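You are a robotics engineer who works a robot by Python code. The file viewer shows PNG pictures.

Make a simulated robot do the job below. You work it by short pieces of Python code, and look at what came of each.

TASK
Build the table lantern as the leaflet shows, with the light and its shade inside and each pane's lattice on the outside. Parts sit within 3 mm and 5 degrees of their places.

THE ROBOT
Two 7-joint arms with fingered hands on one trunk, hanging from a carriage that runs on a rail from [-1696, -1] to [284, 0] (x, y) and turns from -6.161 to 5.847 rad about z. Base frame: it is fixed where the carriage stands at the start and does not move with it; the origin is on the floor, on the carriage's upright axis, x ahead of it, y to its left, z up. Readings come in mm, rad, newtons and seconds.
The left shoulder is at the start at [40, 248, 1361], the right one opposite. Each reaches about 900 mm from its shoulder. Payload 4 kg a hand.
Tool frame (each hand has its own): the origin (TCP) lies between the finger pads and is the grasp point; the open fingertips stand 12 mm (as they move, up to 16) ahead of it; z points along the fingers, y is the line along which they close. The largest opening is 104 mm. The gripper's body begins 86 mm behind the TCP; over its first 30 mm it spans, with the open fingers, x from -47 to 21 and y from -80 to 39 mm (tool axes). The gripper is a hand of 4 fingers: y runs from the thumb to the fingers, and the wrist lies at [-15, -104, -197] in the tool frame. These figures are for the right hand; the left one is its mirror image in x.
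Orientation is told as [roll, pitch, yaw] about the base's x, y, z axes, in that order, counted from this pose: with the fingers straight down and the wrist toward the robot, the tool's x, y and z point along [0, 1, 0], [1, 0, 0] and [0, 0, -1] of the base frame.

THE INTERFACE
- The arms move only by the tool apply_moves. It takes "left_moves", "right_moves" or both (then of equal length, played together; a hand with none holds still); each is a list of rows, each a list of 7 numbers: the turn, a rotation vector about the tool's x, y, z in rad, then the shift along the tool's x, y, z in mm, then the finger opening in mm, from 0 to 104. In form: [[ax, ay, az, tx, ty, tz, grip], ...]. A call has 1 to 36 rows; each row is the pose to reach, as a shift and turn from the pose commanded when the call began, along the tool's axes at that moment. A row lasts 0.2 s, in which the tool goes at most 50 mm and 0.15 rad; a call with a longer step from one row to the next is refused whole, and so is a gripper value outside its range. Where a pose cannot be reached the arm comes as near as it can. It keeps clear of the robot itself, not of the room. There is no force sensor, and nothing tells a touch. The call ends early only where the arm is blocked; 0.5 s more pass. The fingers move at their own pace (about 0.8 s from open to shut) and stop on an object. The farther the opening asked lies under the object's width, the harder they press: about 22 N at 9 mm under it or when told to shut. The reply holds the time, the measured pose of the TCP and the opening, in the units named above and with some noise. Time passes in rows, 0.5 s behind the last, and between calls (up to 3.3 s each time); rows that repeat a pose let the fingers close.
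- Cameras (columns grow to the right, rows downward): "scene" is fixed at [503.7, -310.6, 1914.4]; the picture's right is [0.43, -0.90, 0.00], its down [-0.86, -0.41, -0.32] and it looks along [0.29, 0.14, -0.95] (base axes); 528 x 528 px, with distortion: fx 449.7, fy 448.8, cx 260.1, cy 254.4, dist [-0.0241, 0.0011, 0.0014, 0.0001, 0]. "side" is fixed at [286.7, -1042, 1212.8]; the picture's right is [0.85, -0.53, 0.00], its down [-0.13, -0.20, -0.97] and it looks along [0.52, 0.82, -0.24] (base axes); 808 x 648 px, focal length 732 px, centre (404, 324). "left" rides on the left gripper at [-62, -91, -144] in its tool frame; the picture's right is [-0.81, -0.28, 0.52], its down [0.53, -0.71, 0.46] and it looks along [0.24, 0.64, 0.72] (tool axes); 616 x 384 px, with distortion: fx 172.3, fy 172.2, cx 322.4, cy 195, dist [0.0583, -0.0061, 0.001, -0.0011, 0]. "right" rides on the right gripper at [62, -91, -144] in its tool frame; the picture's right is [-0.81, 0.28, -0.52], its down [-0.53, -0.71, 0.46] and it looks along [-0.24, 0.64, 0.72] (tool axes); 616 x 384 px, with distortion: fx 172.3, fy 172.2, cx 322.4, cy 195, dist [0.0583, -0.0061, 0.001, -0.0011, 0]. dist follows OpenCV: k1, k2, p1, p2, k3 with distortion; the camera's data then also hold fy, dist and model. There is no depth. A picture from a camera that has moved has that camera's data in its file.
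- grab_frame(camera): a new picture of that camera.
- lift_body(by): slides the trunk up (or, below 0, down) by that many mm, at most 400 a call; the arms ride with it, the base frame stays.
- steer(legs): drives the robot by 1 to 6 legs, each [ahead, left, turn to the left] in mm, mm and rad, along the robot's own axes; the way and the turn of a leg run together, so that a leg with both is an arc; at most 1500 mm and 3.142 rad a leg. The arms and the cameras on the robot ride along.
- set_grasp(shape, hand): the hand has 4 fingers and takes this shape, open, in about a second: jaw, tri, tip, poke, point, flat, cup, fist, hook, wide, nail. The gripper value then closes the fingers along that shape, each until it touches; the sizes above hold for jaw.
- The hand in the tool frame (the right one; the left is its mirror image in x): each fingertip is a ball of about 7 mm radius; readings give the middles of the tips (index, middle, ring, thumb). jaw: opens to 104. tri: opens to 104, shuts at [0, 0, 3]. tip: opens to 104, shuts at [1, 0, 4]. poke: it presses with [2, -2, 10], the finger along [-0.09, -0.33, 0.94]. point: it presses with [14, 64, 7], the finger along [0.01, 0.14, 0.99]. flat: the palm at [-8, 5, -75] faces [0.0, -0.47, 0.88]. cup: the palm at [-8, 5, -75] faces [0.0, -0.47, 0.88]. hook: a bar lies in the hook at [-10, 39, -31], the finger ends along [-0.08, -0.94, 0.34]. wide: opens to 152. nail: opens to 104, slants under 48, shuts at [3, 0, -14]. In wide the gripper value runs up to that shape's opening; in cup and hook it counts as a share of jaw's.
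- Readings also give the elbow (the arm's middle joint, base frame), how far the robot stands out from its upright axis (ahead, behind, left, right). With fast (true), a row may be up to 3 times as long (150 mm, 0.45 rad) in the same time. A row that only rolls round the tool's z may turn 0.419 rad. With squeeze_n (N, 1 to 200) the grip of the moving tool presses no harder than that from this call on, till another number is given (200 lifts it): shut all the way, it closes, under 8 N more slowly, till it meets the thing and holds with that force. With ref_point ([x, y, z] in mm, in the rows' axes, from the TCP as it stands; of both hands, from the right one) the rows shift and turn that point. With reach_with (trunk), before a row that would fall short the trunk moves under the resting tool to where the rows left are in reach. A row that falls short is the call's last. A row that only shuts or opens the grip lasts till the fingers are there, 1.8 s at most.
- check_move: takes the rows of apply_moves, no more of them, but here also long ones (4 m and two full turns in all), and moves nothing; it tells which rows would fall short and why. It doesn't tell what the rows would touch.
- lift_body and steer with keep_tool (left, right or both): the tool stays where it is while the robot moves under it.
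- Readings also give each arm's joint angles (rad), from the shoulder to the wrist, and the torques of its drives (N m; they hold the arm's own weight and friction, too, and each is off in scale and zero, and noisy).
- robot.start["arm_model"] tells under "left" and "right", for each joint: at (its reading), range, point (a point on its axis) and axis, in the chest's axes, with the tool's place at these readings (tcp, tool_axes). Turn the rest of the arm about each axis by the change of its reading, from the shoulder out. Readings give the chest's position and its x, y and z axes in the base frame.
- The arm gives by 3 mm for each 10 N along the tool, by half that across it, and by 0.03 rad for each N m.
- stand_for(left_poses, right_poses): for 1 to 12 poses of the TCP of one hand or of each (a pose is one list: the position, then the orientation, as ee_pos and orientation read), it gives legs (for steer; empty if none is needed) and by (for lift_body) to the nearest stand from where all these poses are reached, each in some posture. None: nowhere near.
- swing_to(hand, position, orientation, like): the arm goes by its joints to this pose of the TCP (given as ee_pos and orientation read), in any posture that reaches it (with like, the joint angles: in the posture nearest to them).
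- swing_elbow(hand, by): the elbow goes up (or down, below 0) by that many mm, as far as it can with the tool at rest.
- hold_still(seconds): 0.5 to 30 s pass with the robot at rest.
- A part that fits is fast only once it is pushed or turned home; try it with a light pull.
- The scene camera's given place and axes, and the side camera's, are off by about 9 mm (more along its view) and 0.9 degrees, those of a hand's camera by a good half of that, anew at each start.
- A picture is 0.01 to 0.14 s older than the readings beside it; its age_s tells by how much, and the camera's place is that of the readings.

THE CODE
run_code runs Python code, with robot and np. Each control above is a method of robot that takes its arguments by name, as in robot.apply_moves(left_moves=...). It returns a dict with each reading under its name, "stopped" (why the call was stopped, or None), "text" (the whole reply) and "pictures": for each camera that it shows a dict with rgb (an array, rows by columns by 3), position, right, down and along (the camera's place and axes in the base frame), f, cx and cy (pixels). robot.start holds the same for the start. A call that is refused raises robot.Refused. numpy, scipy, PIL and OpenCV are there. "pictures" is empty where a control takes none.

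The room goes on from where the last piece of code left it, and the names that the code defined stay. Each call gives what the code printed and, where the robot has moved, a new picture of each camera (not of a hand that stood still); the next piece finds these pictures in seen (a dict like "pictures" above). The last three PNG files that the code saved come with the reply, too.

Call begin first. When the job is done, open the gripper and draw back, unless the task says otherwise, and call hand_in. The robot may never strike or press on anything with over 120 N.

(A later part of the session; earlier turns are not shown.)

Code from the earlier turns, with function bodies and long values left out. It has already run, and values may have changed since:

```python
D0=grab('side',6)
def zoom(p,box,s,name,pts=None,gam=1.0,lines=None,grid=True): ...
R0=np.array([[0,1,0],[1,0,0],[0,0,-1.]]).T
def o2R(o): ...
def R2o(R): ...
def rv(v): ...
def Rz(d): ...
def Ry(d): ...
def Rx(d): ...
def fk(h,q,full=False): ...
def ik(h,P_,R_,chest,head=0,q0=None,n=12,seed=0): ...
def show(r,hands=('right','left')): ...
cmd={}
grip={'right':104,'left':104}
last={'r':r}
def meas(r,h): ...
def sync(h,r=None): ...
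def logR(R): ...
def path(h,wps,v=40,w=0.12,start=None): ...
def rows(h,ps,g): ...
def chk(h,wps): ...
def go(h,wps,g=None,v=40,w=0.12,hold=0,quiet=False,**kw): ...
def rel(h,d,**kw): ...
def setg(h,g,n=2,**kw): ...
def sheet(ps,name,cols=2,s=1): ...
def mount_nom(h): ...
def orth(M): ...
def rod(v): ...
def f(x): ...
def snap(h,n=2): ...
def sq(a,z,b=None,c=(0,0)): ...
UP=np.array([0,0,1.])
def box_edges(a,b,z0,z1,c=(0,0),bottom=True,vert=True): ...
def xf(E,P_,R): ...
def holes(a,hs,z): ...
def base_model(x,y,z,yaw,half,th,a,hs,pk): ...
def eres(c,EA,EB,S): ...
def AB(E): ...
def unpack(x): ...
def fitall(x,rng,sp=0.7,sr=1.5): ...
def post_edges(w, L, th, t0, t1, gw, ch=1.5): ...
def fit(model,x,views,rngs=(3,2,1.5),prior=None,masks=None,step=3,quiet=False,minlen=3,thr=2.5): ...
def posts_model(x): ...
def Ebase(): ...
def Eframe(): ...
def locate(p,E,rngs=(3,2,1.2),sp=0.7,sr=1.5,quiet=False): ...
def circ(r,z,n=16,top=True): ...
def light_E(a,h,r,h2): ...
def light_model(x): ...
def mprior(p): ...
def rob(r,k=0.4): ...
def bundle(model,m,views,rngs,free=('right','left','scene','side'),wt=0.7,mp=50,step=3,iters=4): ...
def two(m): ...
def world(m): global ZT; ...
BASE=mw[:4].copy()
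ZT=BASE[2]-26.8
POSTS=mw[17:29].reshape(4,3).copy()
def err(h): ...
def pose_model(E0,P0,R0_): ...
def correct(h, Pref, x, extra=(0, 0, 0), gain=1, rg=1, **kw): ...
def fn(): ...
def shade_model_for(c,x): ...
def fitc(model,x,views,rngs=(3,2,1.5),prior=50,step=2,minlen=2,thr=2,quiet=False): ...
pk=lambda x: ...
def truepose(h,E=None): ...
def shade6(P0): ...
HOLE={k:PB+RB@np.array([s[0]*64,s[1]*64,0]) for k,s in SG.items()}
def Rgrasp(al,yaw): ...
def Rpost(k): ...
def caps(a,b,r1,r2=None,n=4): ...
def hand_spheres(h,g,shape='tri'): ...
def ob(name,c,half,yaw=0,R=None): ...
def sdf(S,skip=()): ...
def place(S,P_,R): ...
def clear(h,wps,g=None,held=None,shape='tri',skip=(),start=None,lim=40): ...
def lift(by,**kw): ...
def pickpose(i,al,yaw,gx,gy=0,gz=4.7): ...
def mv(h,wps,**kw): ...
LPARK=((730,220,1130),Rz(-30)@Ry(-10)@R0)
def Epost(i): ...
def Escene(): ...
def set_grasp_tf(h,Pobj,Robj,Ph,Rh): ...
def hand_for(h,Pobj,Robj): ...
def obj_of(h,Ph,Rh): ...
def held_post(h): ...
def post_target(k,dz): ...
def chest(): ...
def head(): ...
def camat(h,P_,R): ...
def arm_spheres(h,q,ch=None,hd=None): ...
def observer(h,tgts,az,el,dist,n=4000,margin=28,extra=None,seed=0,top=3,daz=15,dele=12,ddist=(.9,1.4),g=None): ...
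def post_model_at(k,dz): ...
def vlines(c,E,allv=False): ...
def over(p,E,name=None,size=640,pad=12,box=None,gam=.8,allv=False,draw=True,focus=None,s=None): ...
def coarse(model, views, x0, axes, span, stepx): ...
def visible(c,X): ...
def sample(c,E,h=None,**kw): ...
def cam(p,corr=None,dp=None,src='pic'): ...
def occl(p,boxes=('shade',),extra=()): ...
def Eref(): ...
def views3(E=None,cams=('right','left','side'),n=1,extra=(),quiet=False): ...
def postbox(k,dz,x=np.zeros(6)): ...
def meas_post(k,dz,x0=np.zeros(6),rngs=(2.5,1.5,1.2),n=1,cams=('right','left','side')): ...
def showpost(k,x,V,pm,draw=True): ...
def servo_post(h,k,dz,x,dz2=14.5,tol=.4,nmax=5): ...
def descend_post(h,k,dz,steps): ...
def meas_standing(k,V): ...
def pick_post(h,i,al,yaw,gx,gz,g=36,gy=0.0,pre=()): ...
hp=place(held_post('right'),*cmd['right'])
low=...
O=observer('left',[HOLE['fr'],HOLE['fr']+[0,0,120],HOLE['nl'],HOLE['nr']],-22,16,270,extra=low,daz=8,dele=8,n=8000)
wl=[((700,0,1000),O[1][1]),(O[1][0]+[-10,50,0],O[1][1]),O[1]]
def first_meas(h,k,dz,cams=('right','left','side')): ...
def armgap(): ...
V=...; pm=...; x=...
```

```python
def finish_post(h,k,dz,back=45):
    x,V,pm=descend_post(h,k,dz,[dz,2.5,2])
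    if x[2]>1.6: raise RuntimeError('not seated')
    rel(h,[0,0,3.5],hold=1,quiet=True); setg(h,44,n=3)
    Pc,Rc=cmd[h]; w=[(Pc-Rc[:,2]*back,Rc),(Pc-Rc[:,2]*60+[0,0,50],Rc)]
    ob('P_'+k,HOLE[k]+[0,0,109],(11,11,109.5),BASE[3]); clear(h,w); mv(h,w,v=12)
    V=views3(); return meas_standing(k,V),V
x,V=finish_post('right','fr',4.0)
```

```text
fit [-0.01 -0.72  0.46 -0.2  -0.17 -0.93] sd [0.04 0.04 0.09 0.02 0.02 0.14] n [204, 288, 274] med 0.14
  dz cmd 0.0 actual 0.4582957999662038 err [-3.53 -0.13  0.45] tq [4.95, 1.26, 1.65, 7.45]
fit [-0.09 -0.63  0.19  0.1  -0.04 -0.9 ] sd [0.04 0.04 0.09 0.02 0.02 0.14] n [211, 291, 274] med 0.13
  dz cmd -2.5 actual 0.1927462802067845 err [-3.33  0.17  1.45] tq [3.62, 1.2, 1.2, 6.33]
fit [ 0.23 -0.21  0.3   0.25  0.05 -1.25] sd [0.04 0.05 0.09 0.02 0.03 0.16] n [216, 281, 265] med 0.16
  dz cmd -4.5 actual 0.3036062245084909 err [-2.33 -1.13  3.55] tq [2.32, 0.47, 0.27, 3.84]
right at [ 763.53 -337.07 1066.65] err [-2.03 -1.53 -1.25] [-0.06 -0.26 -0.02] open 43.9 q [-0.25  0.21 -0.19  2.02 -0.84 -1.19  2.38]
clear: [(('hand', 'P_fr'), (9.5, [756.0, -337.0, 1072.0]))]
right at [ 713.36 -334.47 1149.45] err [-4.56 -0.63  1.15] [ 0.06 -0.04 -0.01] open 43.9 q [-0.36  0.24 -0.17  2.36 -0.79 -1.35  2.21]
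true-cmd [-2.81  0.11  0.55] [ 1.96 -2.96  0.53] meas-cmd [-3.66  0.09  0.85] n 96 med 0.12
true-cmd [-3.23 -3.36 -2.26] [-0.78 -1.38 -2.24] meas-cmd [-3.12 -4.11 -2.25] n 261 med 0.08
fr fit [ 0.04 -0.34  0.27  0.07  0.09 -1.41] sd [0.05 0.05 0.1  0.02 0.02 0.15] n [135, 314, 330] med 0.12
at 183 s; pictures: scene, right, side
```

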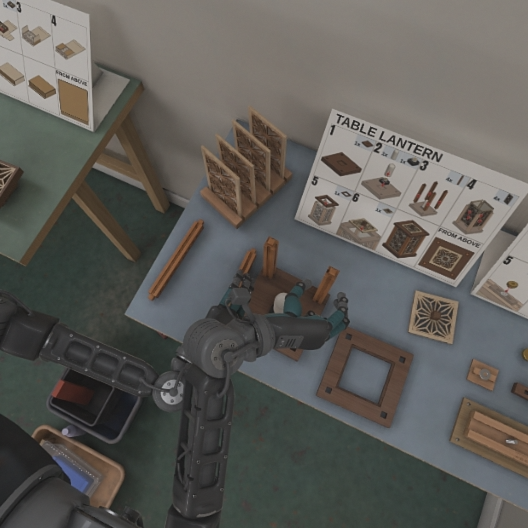

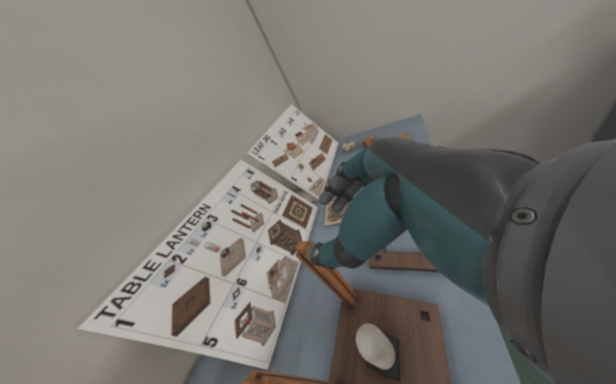

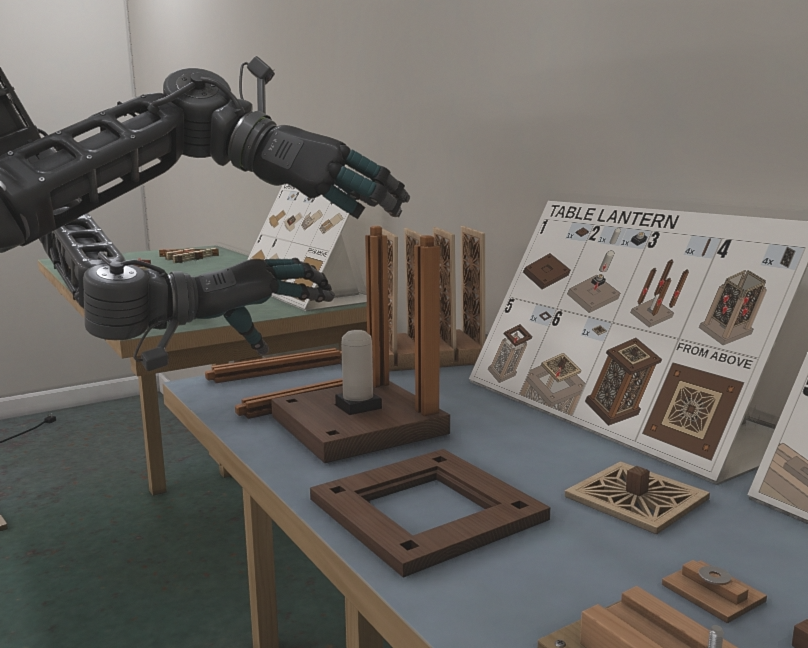

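```python
RPARK=((760,-520,1200),Rz(40)@R0)
w=[((730,-400,1180),Rz(45)@cmd['right'][1]),RPARK]; clear('right',w); mv('right',w)
wl=[(cmd['left'][0]+[-10,60,10],cmd['left'][1]),((660,0,1050),cmd['left'][1])]; clear('left',wl,shape='jaw'); mv('left',wl)
r=robot.set_grasp(shape='tri',hand='left'); last['r']=r; grip['left']=104
Pg,Rg=pickpose(0,30,-90,-75)
set_grasp_tf('left',np.r_[POSTS[0,:2],ZT+10.8],Rz(POSTS[0,2]),Pg,Rg)
for dz in(0,30,100):
    Pt,Rt=hand_for('left',*post_target('nr',dz))
    for z0 in(1361,1451): print(dz,z0,[(round(a[0],2),a[1],a[2]) for a in ik('left',Pt,Rt,np.array([260,0,z0]),n=5)[:1]])
print(chk('left',[((660,-100,1150),Rt),(Pt,Rt),(Pt-[0,0,100],Rt)]))
```

```text
clear: []
right at [ 760. -520. 1200.] err [-1.7  1.2  1.8] [0.01 0.08 0.05] open 43.9 q [-0.65  1.62  0.47  1.56  2.11 -0.93 -0.89]
clear: []
left at [ 660.    0. 1050.] err [-3.7 -0.7 -2.5] [-0.26  0.1  -0.33] open 103.9 q [ 0.4   0.43 -1.6   1.89 -1.13 -1.47  1.15]
0 1361 [(np.float64(0.31), array([ 0.46, -0.09, -1.24,  1.64, -0.14, -0.82,  1.82]), array([ 450.42,  189.31, 1078.  ]))]
0 1451 [(np.float64(0.29), array([ 0.31, -0.11, -1.19,  1.44, -0.27, -0.58,  1.8 ]), array([ 407.63,  182.78, 1150.47]))]
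30 1361 [(np.float64(0.31), array([ 0.52, -0.09, -1.25,  1.69, -0.09, -0.9 ,  1.84]), array([ 467.98,  188.74, 1088.18]))]
30 1451 [(np.float64(0.3), array([ 0.35, -0.1 , -1.21,  1.52, -0.23, -0.66,  1.8 ]), array([ 420.17,  186.58, 1154.45]))]
100 1361 [(np.float64(0.28), array([ 0.65, -0.12, -1.23,  1.78,  0.01, -1.06,  1.85]), array([ 501.51,  179.23, 1114.39]))]
100 1451 [(np.float64(0.31), array([ 0.48, -0.09, -1.24,  1.66, -0.12, -0.85,  1.83]), array([ 456.14,  189.26, 1171.13]))]
every row is in reach
left fingertips at the last pose, as now bent (base frame): [[693.0, -336.0, 1070.0], [695.0, -329.0, 1055.0], [631.0, -269.0, 1069.0], [576.0, -326.0, 1064.0]]
at 190 s; pictures: scene, right, left, side
```

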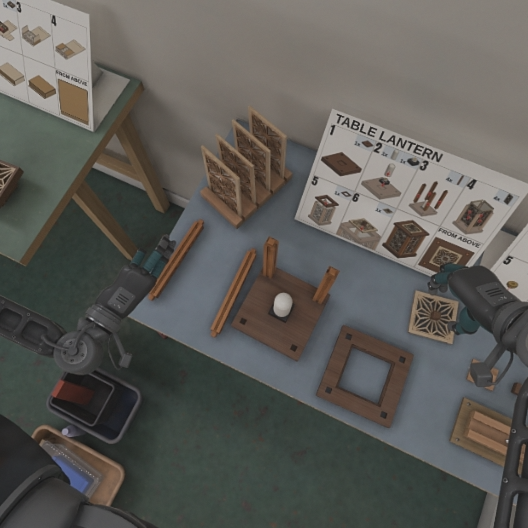

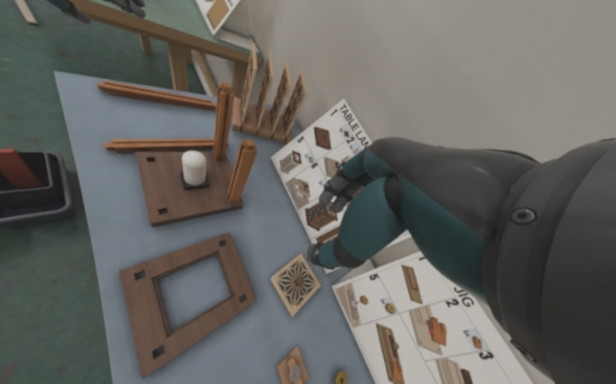

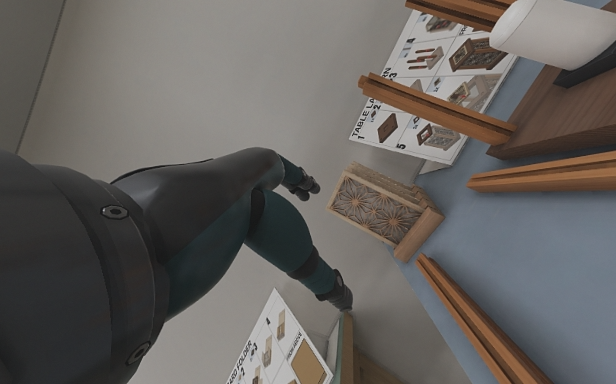

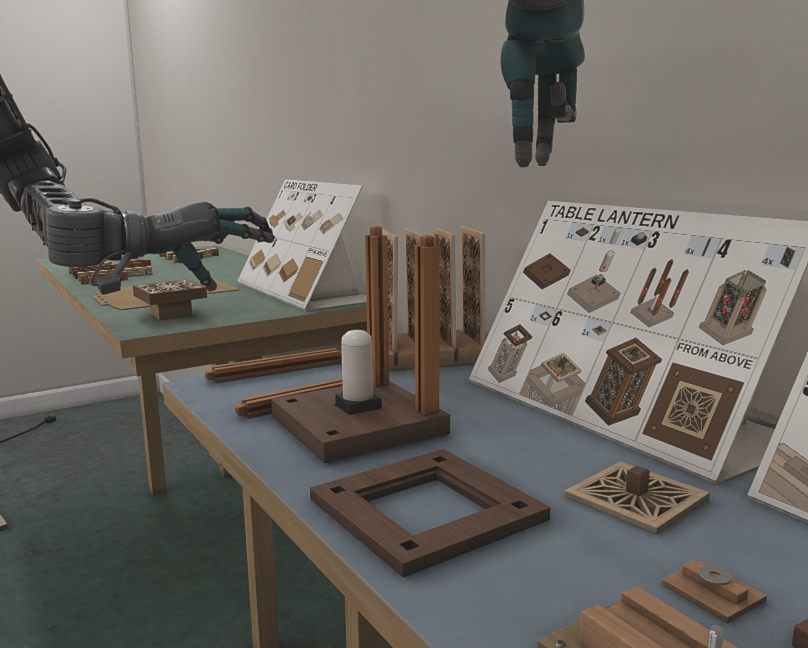

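```python
pick_post('left',0,30,-90,-75,4.7,g=40)
```

```text
clear: [(('hand', 'table'), (1.0, [640.0, 16.0, 877.0])), (('hand', 'post0'), (8.5, [640.0, 16.0, 886.0]))]
left at [639.93  15.73 912.13] err [-5.53 -4.53 -2.73] [-0.16  0.16  0.01] open 40.0 q [ 0.93  0.64 -1.94  1.83 -0.03 -0.44  0.32]
[-0.78  1.4   9.89]
at grasp [ 1.01  0.01 -0.39]
left at [645.    18.34 879.23] err [-4.1  -3.54 -1.83] [-0.16  0.16  0.01] open 16.2 q [ 0.85  0.61 -1.9   1.71 -0.08 -0.37  0.33]
[[-9.4, 12.5, 4.2], [7.8, 14.1, 4.1], [25.0, -7.3, -62.2], [0.5, -18.5, 3.0]]
left at [645.    18.34 919.23] err [-5.7  -2.64 -2.63] [-0.15  0.28  0.06] open 15.9 q [ 0.96  0.65 -1.96  1.84 -0.01 -0.43  0.32]
[[-9.4, 12.5, 4.2], [7.8, 14.1, 4.1], [24.9, -4.1, -66.3], [0.5, -18.5, 3.0]]
at 200 s; pictures: scene, left, side, v20.png
```

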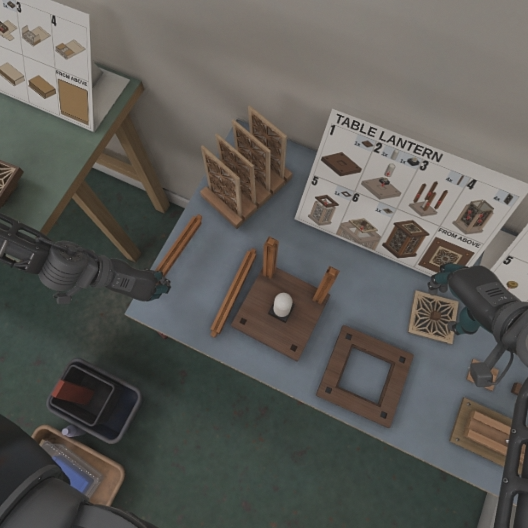

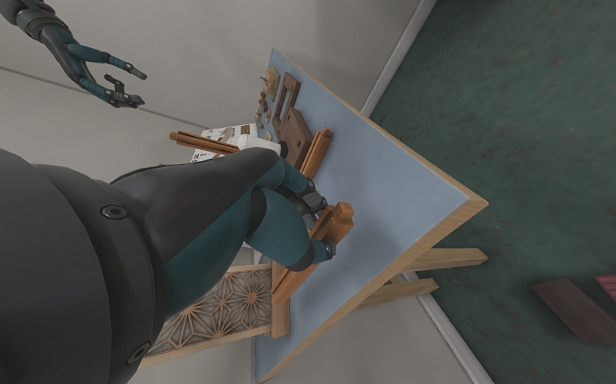

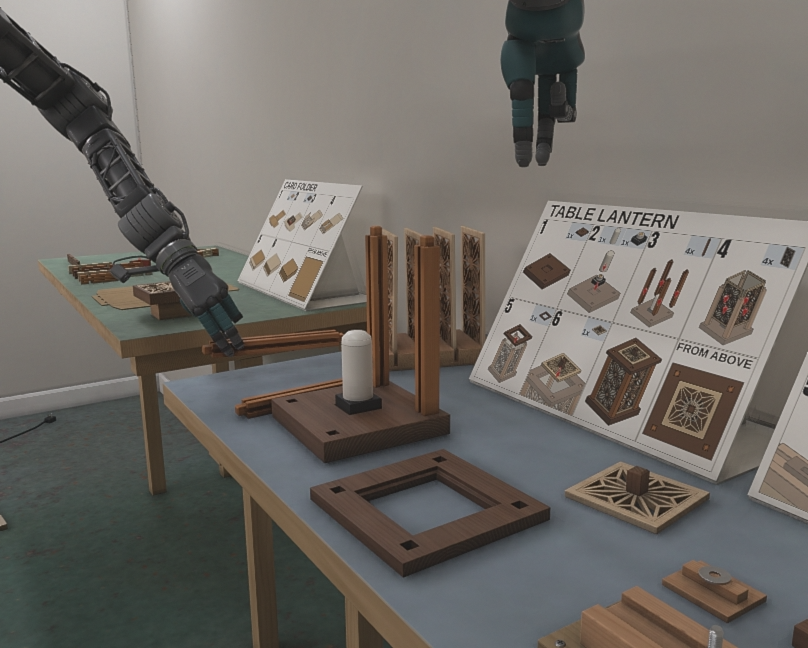

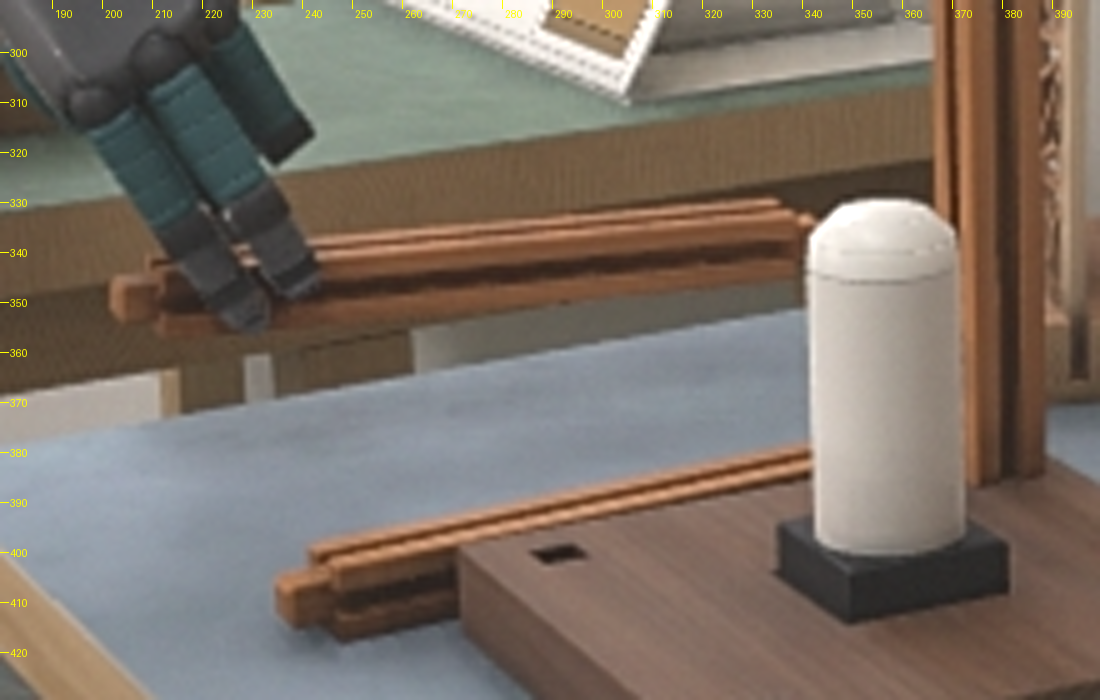

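```python
Pt,Rt=hand_for('left',*post_target('nr',30))
w=[((640,-20,1080),cmd['left'][1]),((620,-130,1150),Rt),(Pt+[-15,0,45],Rt),(Pt,Rt)]
clear('left',w,held=held_post('left'))
mv('left',w[:2],v=30,w=.1); r=mv('left',w[2:],v=20,w=.1,hold=2); armgap()
hp=place(held_post('left'),*cmd['left'])
O=observer('right',[HOLE['nr'],HOLE['nr']+[0,0,150],HOLE['nl'],HOLE['fr']],100,38,280,extra=hp,daz=25,dele=10,n=6000,top=5,margin=35)
cD=cam(D0)
for P_,R_ in O:
    q=ik('right',P_,R_,chest(),q0=last['r']['right_joint angles'],n=1)[0][1]; cD['osph']=np.r_[arm_spheres('right',q),place(hand_spheres('right',44),P_,R_)]
    print(visible(cD,HOLE['nr']+np.outer([0,50,100,150,200],UP)))
```

```text
clear: [(('held', 'base'), (14.1, [640.0, -326.0, 1095.0]))]
left at [ 620. -130. 1150.] err [-4.6  0.  -3.9] [-0.2   0.28  0.26] open 15.5 q [ 0.27  0.49 -1.11  2.19 -0.   -0.76  1.75]
left at [ 639.56 -326.12 1095.32] err [-5.46 -2.28 -1.92] [-0.15  0.16  0.09] open 15.5 q [ 0.55 -0.05 -1.42  1.52 -0.27 -0.72  2.14]
arm gap 212.0 arms to things [(199, 'P_fl'), (348, 'P_fr')]
obs [ 734.09 -426.6   993.74] [-17.2  -23.76  69.03] clear 43 D 259 az 75 el 43 marg 0.73
obs [ 730.06 -444.45  976.93] [-21.07 -29.55  78.3 ] clear 66 D 268 az 79 el 32 marg 0.53
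obs [ 742.79 -455.1  1000.18] [-40.55 -27.04  82.6 ] clear 70 D 260 az 77 el 31 marg 0.59
[ True  True  True  True False]
[ True  True  True False False]
[ True  True  True False False]
at 209 s; pictures: scene, left, side
```

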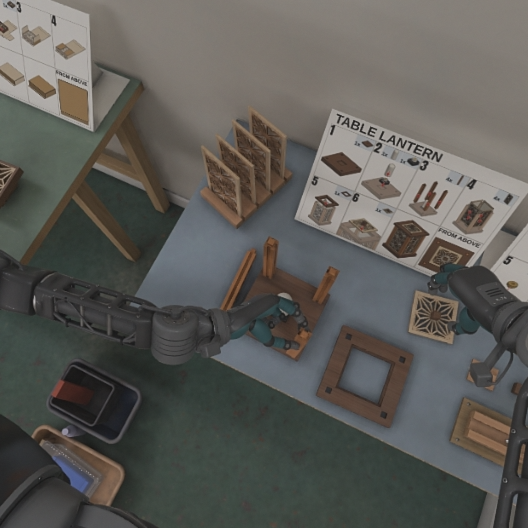

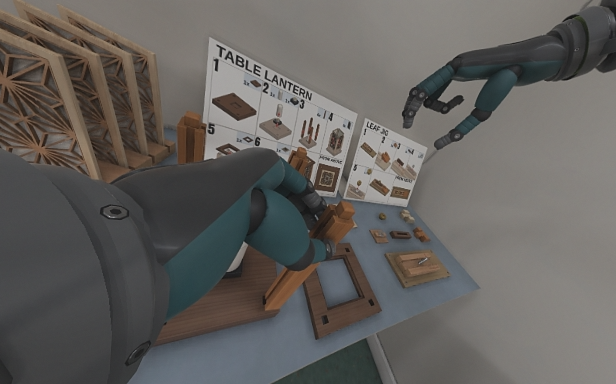

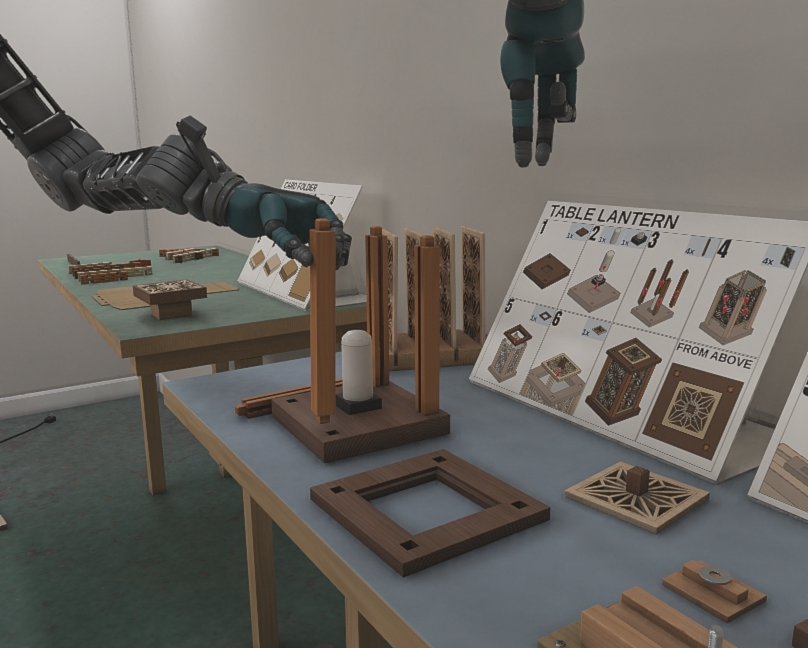

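```python
FRAME_ON_TABLE=True
def Eref(): return Ebase()[:28]+(Eframe() if FRAME_ON_TABLE else [])
x,V,pm=first_meas('left','nr',30)
x,V,pm=servo_post('left','nr',30,x)
showpost('nr',x,V,pm)
```

```text
true-cmd [-1.19  1.03  1.16] [ 2.21  1.75 -0.7 ] meas-cmd [-1.98  1.22  1.49] n 295 med 0.15
true-cmd [-5.56 -2.91 -2.4 ] [-3.47  1.94  4.87] meas-cmd [-5.41 -2.71 -2.43] n 245 med 0.12
coarse [-10.8    0.9   -2.38   0.9    1.37   0.  ]
fit [-11.18   0.51  -2.2    1.16   1.54  -3.73] sd [0.04 0.08 0.06 0.03 0.02 0.13] n [80, 143, 237] med 0.21
fit [ 4.43 -0.89  0.24 -0.35 -1.04 -0.68] sd [0.05 0.09 0.07 0.03 0.02 0.14] n [86, 126, 234] med 0.21
fit [ 0.86 -0.23 -0.47 -0.09 -0.22 -0.07] sd [0.05 0.09 0.07 0.03 0.02 0.13] n [93, 133, 236] med 0.2
fit [-3.82  3.27 -0.08  0.84  0.8   0.74] sd [0.04 0.08 0.07 0.03 0.02 0.14] n [85, 132, 222] med 0.21
fit [-0.14  0.53  0.38  0.75  0.82  0.56] sd [0.04 0.08 0.07 0.03 0.02 0.13] n [88, 155, 238] med 0.21
fit [-0.2   0.75  0.33  0.82  0.83  0.62] sd [0.04 0.08 0.07 0.03 0.02 0.13] n [89, 152, 237] med 0.22
fit [ 0.25 -0.2   1.3   0.83  0.85  0.43] sd [0.04 0.08 0.06 0.03 0.02 0.13] n [87, 156, 234] med 0.18
at 214 s; pictures: scene, left, side, v21.png
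```

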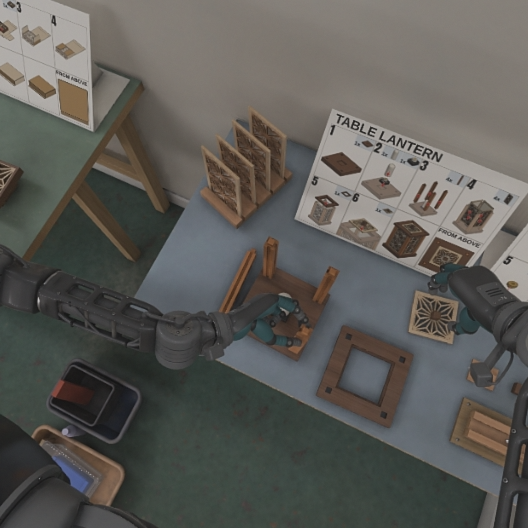

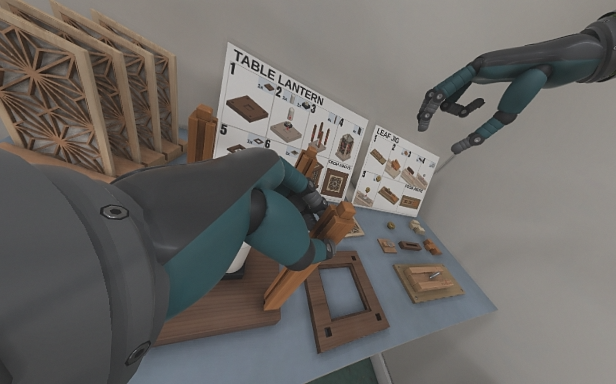

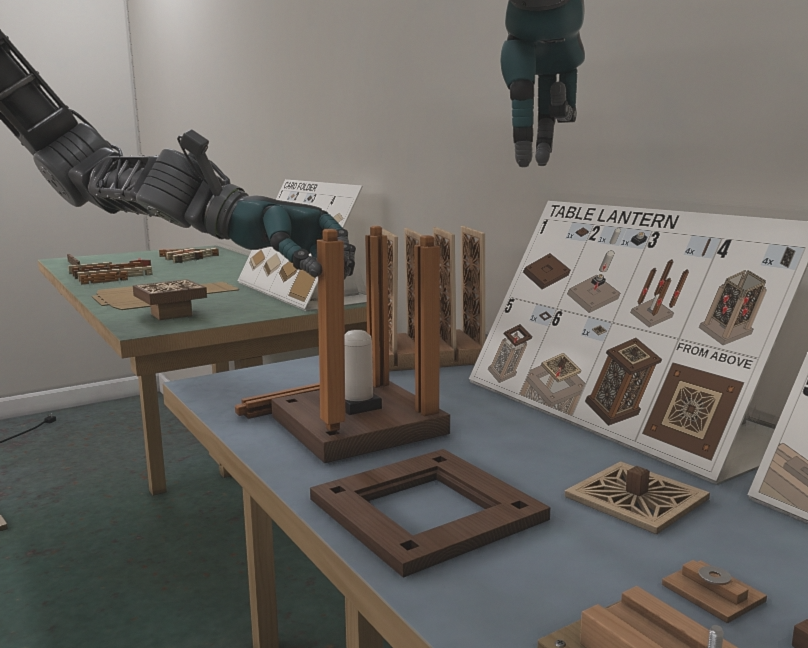

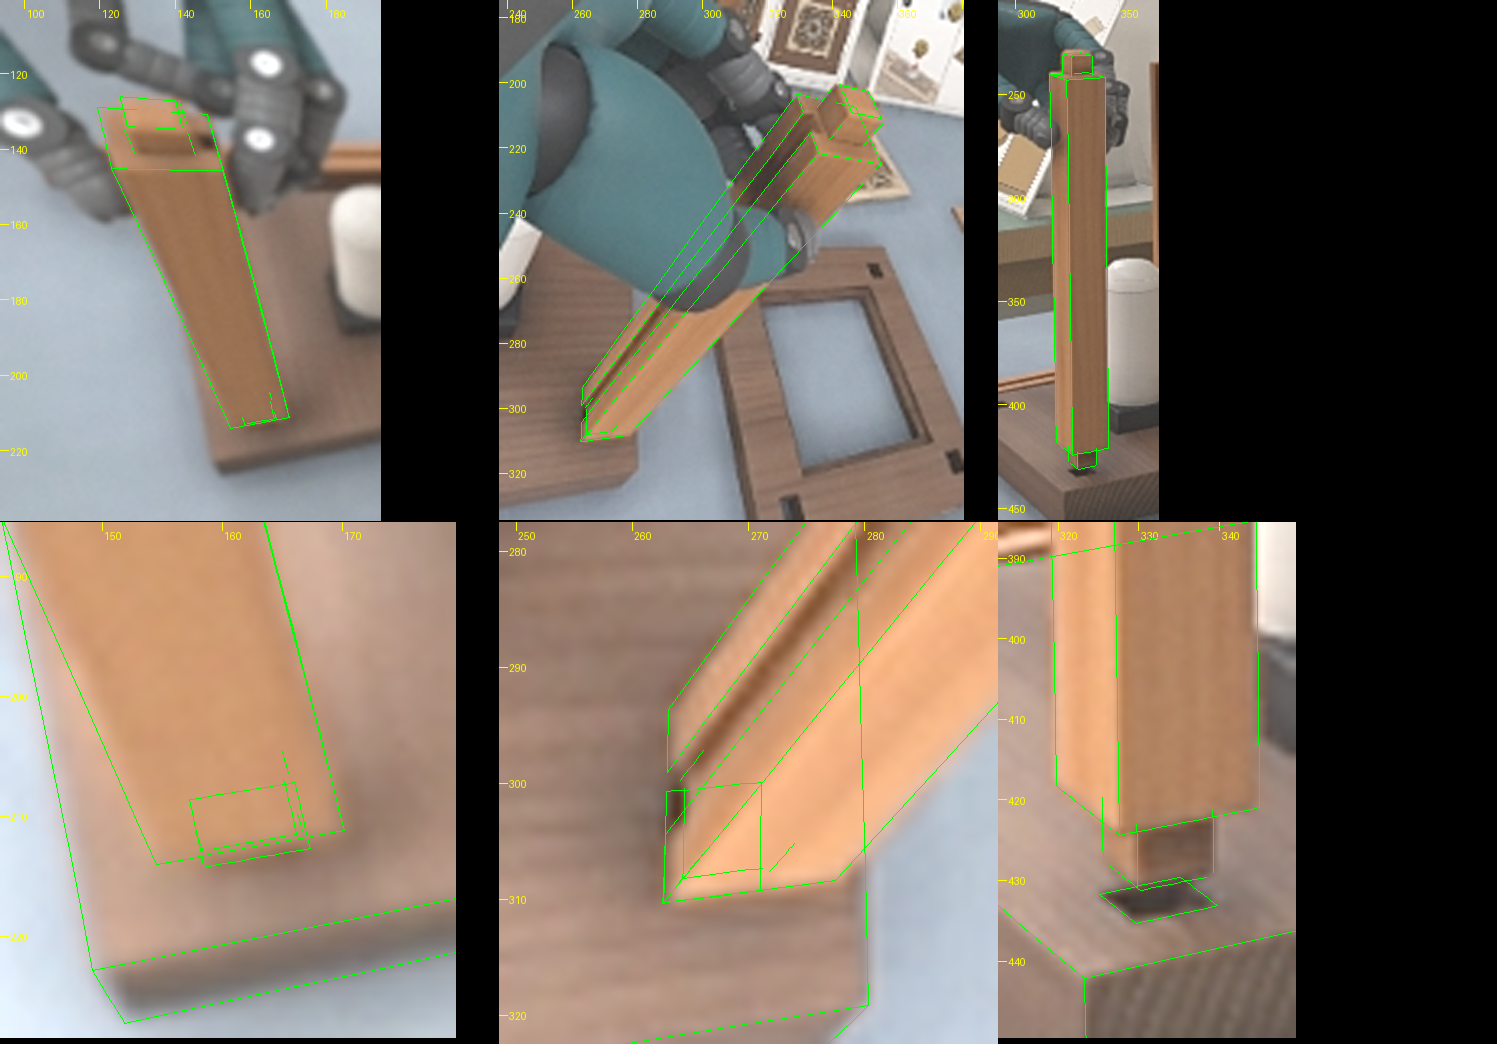

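```python
def descend_post(h,k,dz,steps,x0=None):
    x=np.zeros(6) if x0 is None else x0.copy()
    for s in steps:
        r=rel(h,[0,0,-s],v=1.2,hold=1,quiet=True); dz-=s; x[2]=.5
        x,V,pm=meas_post(k,max(dz,0),x,rngs=(3,2,1.5,1.2)); print('  dz cmd',round(dz,1),'actual',round(max(dz,0)+x[2],1),'err',err(h),'tq',r[h+'_joint torques'][:4])
        if x[2]>2.5: print('not going in'); break
    return x,V,pm
x,V,pm=descend_post('left','nr',15.8,[3,3.5],x)
if x[2]<1.5:
    correct('left',HOLE['nr']+[0,0,9.3],np.r_[0,0,0,x[3:]],rg=.6,hold=1,quiet=True)
    x,V,pm=descend_post('left','nr',9.3,[2,3],x)
showpost('nr',x,V,pm)
```

```text
fit [ 0.11 -0.18 -0.77  0.92  0.82  0.4 ] sd [0.04 0.08 0.07 0.03 0.02 0.13] n [89, 146, 236] med 0.18
  dz cmd 12.8 actual 12.0 err [-3.44 -1.53 -2.43] tq [8.17, -9.01, 4.83, 7.72]
fit [ 0.15  0.31 -0.98  1.66  0.71  0.49] sd [0.04 0.08 0.07 0.03 0.02 0.13] n [86, 120, 230] med 0.17
  dz cmd 9.3 actual 8.3 err [-5.84 -3.03 -2.33] tq [8.05, -8.53, 4.71, 7.89]
fit [ 0.52  0.59 -0.9   0.47  0.34  0.48] sd [0.04 0.08 0.06 0.03 0.02 0.13] n [84, 128, 232] med 0.16
  dz cmd 7.3 actual 6.4 err [-4.54 -2.7  -1.97] tq [8.68, -8.74, 4.59, 7.98]
fit [0.42 0.53 0.48 0.44 0.47 0.22] sd [0.04 0.08 0.06 0.03 0.02 0.13] n [81, 132, 231] med 0.16
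  dz cmd 4.3 actual 4.8 err [-4.14 -2.6  -0.47] tq [9.32, -9.39, 4.63, 8.38]
at 218 s; pictures: scene, left, side, v22.png
```

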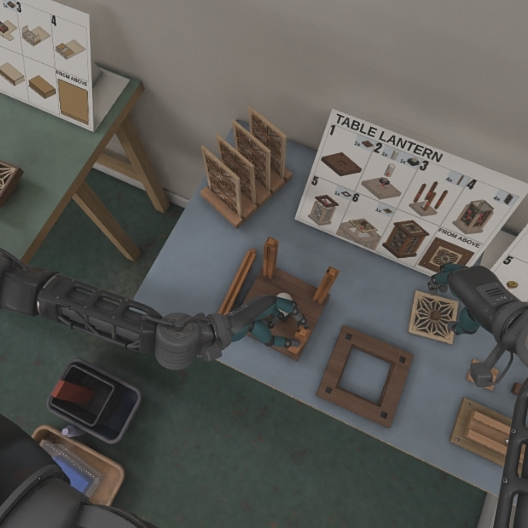

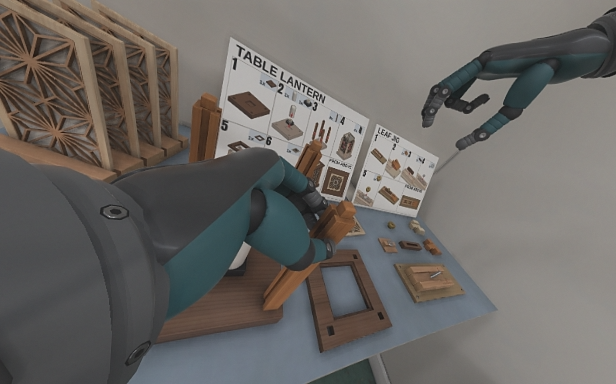

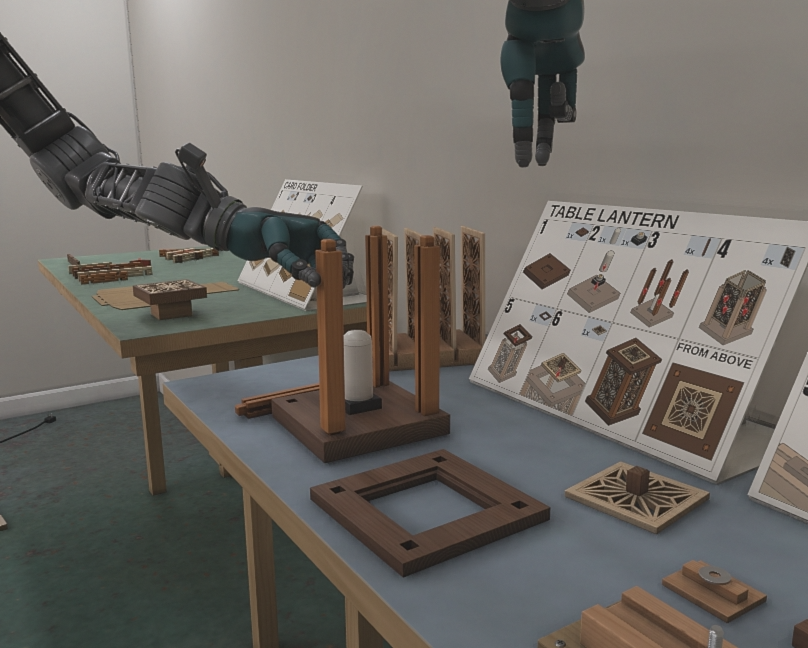

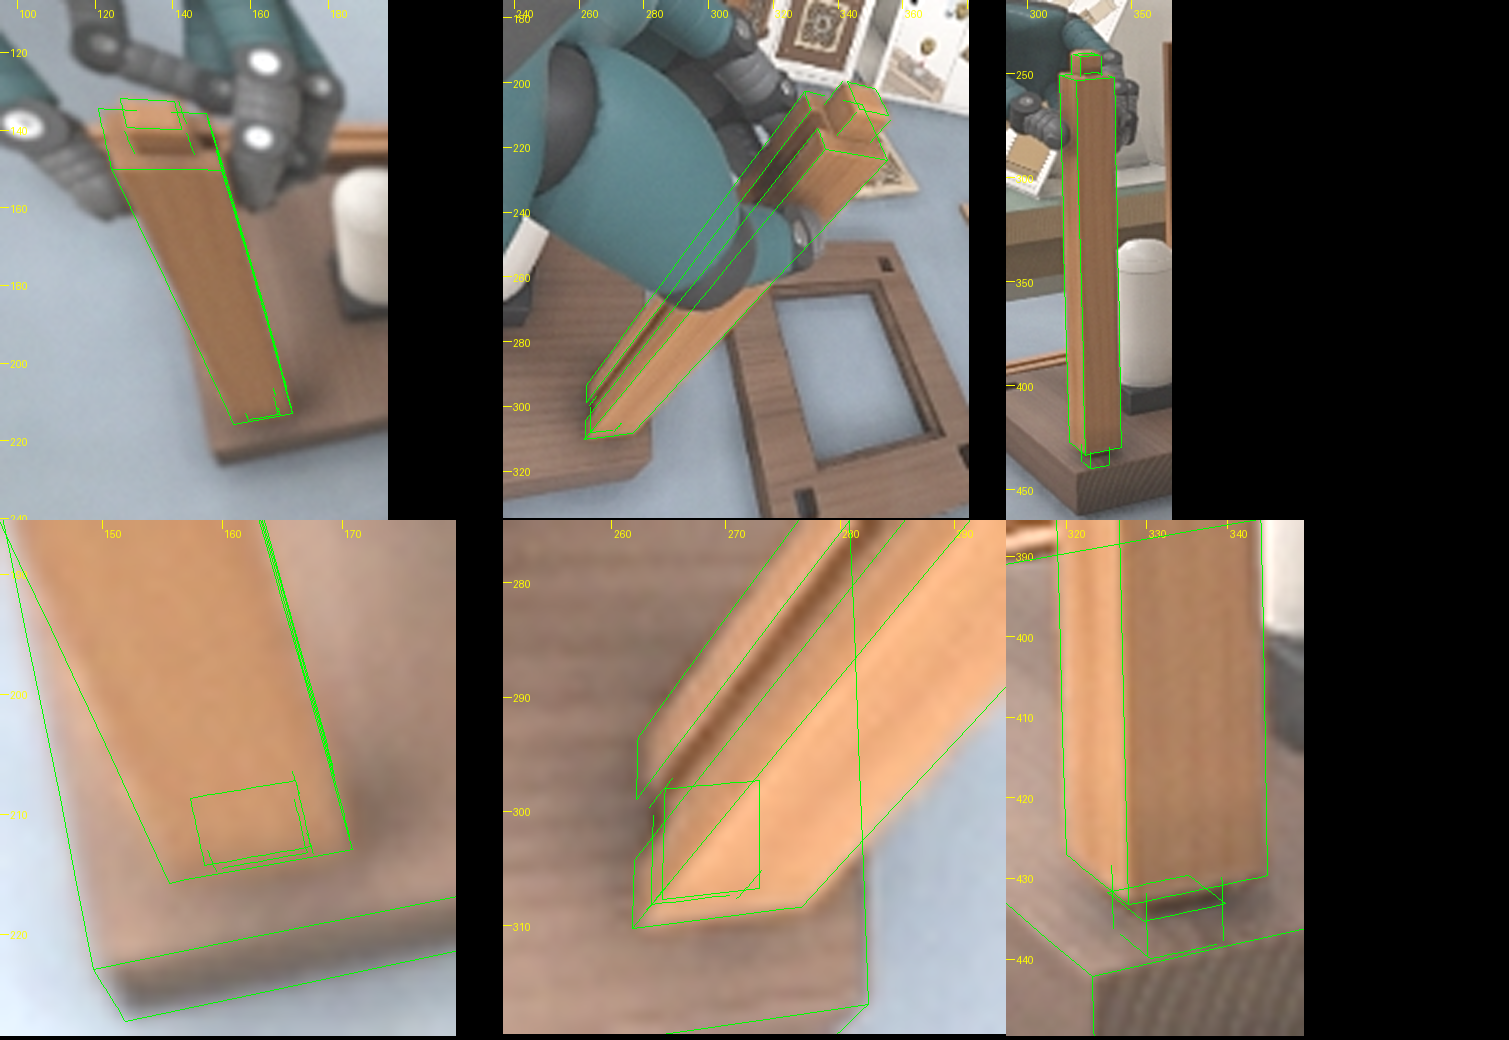

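```python
rel('left',[-1.3,0.9,0],hold=1,quiet=True)
x,V=finish_post('left','nr',4.3)
for k in('fl','fr'): meas_standing(k,V)
```

```text
fit [ 0.12  0.65 -0.    0.1  -0.28  0.29] sd [0.05 0.09 0.07 0.03 0.02 0.14] n [81, 128, 227] med 0.18
  dz cmd 0.0 actual -0.0 err [-5.94 -1.6  -1.57] tq [7.68, -7.83, 4.02, 7.42]
fit [ 0.07  0.66  0.   -0.01 -0.01  0.64] sd [0.05 0.09 0.07 0.03 0.02 0.14] n [79, 125, 227] med 0.2
  dz cmd -2.5 actual 0.0 err [-5.64 -1.4   0.43] tq [7.06, -6.93, 3.05, 6.36]
fit [0.03 0.4  0.24 0.09 0.06 0.76] sd [0.05 0.09 0.07 0.03 0.02 0.14] n [75, 137, 230] med 0.19
  dz cmd -4.5 actual 0.2 err [-4.14 -2.4   2.63] tq [5.65, -5.7, 2.32, 4.19]
left at [ 644.14 -321.8  1065.07] err [-5.04 -1.   -2.87] [-0.14  0.13  0.15] open 44.6 q [ 0.55 -0.05 -1.49  1.43 -0.47 -0.7   2.4 ]
clear: [(('hand', 'P_nr'), (6.6, [644.0, -314.0, 1069.0]))]
left at [ 641.99 -268.88 1143.25] err [-1.99 -0.82 -4.25] [0.04 0.14 0.03] open 44.6 q [ 0.65  0.13 -1.47  1.79 -0.27 -0.87  2.27]
true-cmd [-1.08  1.02  1.14] [ 2.49  1.62 -0.49] meas-cmd [-1.87  1.17  1.5 ] n 306 med 0.13
true-cmd [-2.63 -2.02 -3.48] [-1.86  2.86  3.8 ] meas-cmd [-3.14 -1.56 -3.94] n 223 med 0.13
nr fit [-0.01  0.27  0.09  0.03  0.05  0.73] sd [0.05 0.1  0.09 0.04 0.02 0.14] n [81, 131, 230] med 0.17
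fl fit [ 0.06  0.37 -0.05 -0.01  0.13 -0.44] sd [0.3  0.52 0.17 0.18 0.1  0.23] n [162, 0, 313] med 0.18
fr fit [ 0.52  0.3   0.09  0.12 -0.02 -0.04] sd [0.23 0.34 0.12 0.11 0.08 0.19] n [113, 21, 340] med 0.18
at 226 s; pictures: scene, left, side
```

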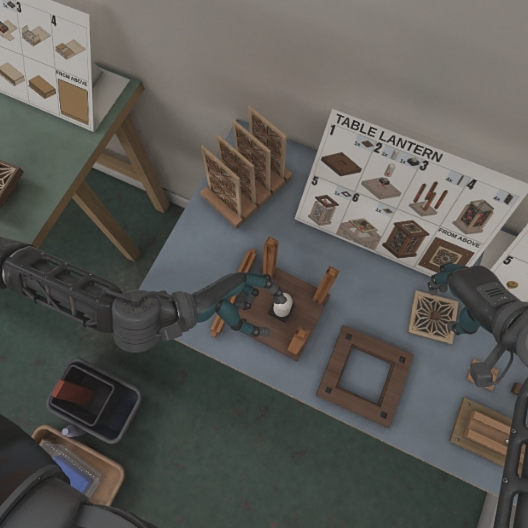

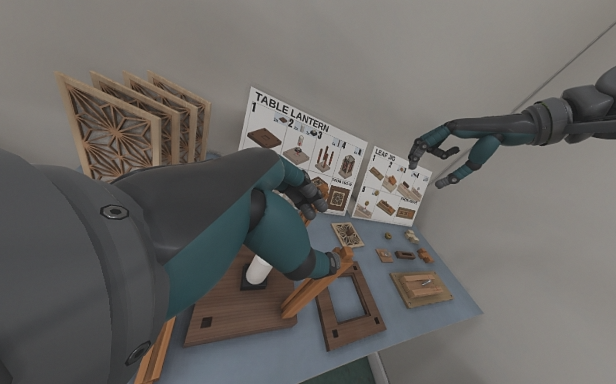

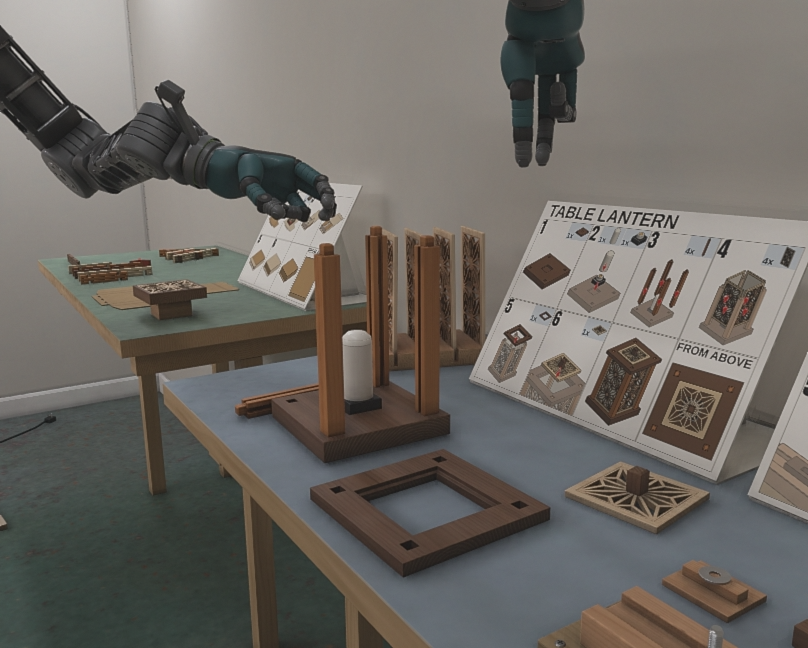

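```python
wl=[((640,-100,1180),cmd['left'][1]),((680,50,1150),Rz(20)@cmd['left'][1]),LPARK]; clear('left',wl); mv('left',wl)
for al,gx,g,gy in((45,-86,32,1),(45,-88,32,1.5),(40,-88,32,1.5)):
    Pg,Rg=pickpose(3,al,90,gx,gy,5.5)
    clear('right',[(Pg,Rg)],g=g,start=(Pg+[0,0,35],Rg))
    set_grasp_tf('right',np.r_[POSTS[3,:2],ZT+10.8],Rz(POSTS[3,2]),Pg,Rg)
    Pt,Rt=hand_for('right',*post_target('nl',0)); clear('right',[(Pt,Rt)],g=44,start=(Pt+[0,0,35],Rt),lim=60)
    o=ik('right',Pt,Rt,chest(),n=5)[0]; print(o, sorted([(round(v),k) for k,v in sdf(arm_spheres('right',o[1])).items()])[:3])
```

```text
clear: []
left at [ 730.  220. 1130.] err [-4.6 -1.7 -6. ] [-0.36  0.05 -0.08] open 43.8 q [ 1.14  1.34 -1.58  2.24  0.66 -0.59  0.77]
clear: [(('hand', 'table'), (0.7, [615.0, -151.0, 878.0])), (('hand', 'base'), (2.5, [615.0, -151.0, 887.0])), (('hand', 'post3'), (3.5, [615.0, -151.0, 878.0]))]
clear: [(('hand', 'P_fl'), (10.2, [651.0, -202.0, 1077.0])), (('hand', 'P_fr'), (41.8, [651.0, -202.0, 1077.0]))]
(np.float64(0.5997489069189159), array([ 1.18,  0.85, -1.67,  1.41, -0.79,  1.41,  2.2 ]), array([ 519.59, -472.16, 1356.78])) [(60, 'P_fr'), (95, 'P_fl'), (113, 'P_nr')]
clear: [(('hand', 'table'), (0.7, [613.0, -150.0, 878.0])), (('hand', 'post3'), (3.0, [613.0, -150.0, 878.0])), (('hand', 'base'), (4.3, [613.0, -150.0, 887.0]))]
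clear: [(('hand', 'P_fl'), (11.6, [651.0, -202.0, 1079.0])), (('hand', 'P_fr'), (43.7, [651.0, -202.0, 1079.0]))]
(np.float64(0.600013218332333), array([ 1.19,  0.85, -1.67,  1.41, -0.79,  1.41,  2.2 ]), array([ 519.63, -472.56, 1357.86])) [(62, 'P_fr'), (96, 'P_fl'), (114, 'P_nr')]
clear: [(('hand', 'table'), (1.0, [613.0, -150.0, 878.0])), (('hand', 'post3'), (3.0, [613.0, -150.0, 878.0])), (('hand', 'base'), (4.5, [613.0, -150.0, 878.0]))]
clear: [(('hand', 'P_fl'), (3.6, [651.0, -202.0, 1079.0])), (('hand', 'P_fr'), (34.7, [651.0, -202.0, 1079.0]))]
(np.float64(0.5349979307469093), array([ 1.19,  0.8 , -1.7 ,  1.33, -0.73,  1.47,  2.2 ]), array([ 528.73, -461.28, 1353.25])) [(51, 'P_fr'), (88, 'P_fl'), (108, 'P_nr')]
at 230 s; pictures: scene, left, side
```

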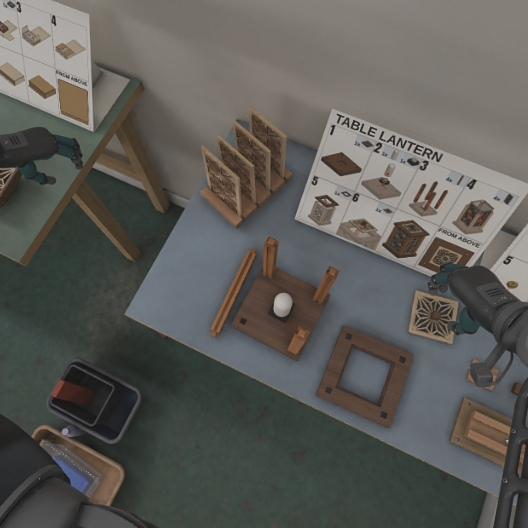

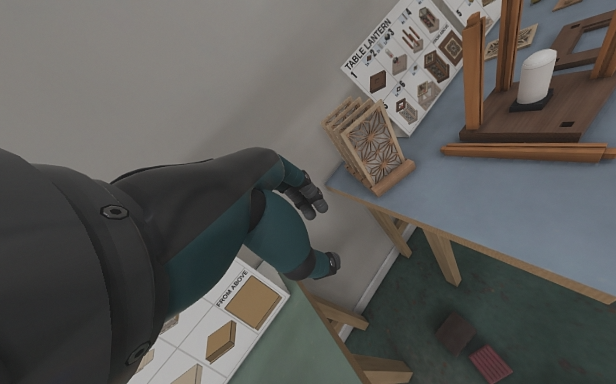

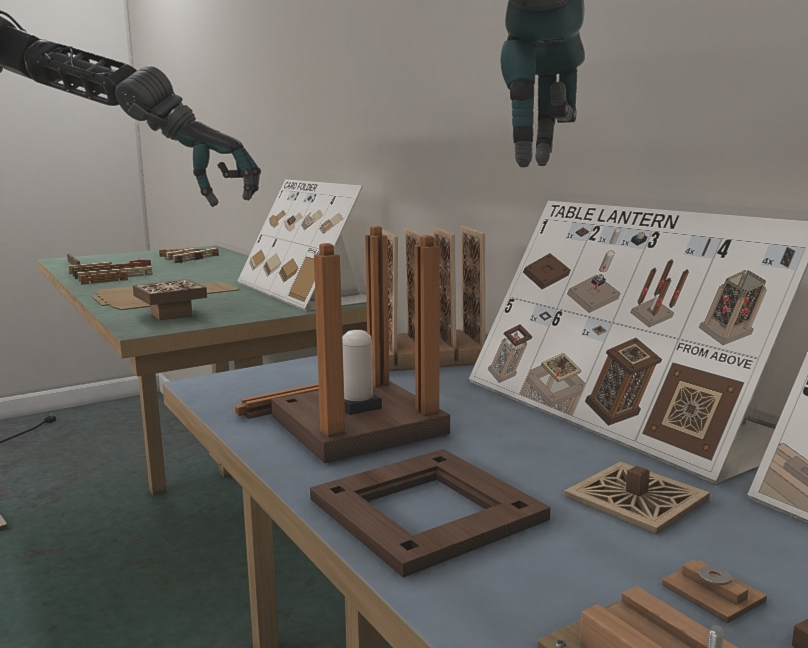

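```python
Pg,Rg=pickpose(3,45,90,-88,1.2,5.5)
pre=[((700,-300,1200),Rz(70)@R0),((660,-120,1150),Rgrasp(25,90)),((650,-130,1060),Rg)]
clear('right',pre); mv('right',pre[:2]); armgap(); mv('right',pre[2:]); armgap()
pick_post('right',3,45,90,-88,5.5,g=33,gy=1.2)
```

```text
clear: []
right at [ 660. -120. 1150.] err [-1.7 -1.2  3.9] [-0.11 -0.04 -0.05] open 43.9 q [-1.13  2.12  0.71  2.38  0.89 -0.38 -0.02]
arm gap 275.0 arms to things [(420, 'rack'), (212, 'P_nr')]
right hand would fall short: row 2 (row 2: joint 1, 2 at its end (1 is at the shoulder); short by 16.0 mm and 0.052 rad; another posture of the arm reaches the last pose; with reach_with the robot looks for a place from which the rows are in reach)
right fingertips at the last pose, as now bent (base frame): [[644.0, -101.0, 1051.0], [656.0, -101.0, 1064.0], [627.0, -138.0, 1117.0], [651.0, -161.0, 1058.0]]
Traceback (most recent call last):
  File "code58", line 4, in <module>
    clear('right',pre); mv('right',pre[:2]); armgap(); mv('right',pre[2:]); armgap()
                                                       ~~^^^^^^^^^^^^^^^^^
  File "code34", line 4, in mv
    if not t.startswith('every row'): print(t); raise RuntimeError('not in reach')
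                                                ^^^^^^^^^^^^^^^^^^^^^^^^^^^^^^^^^^
RuntimeError: not in reach
at 233 s; pictures: scene, right, side
```

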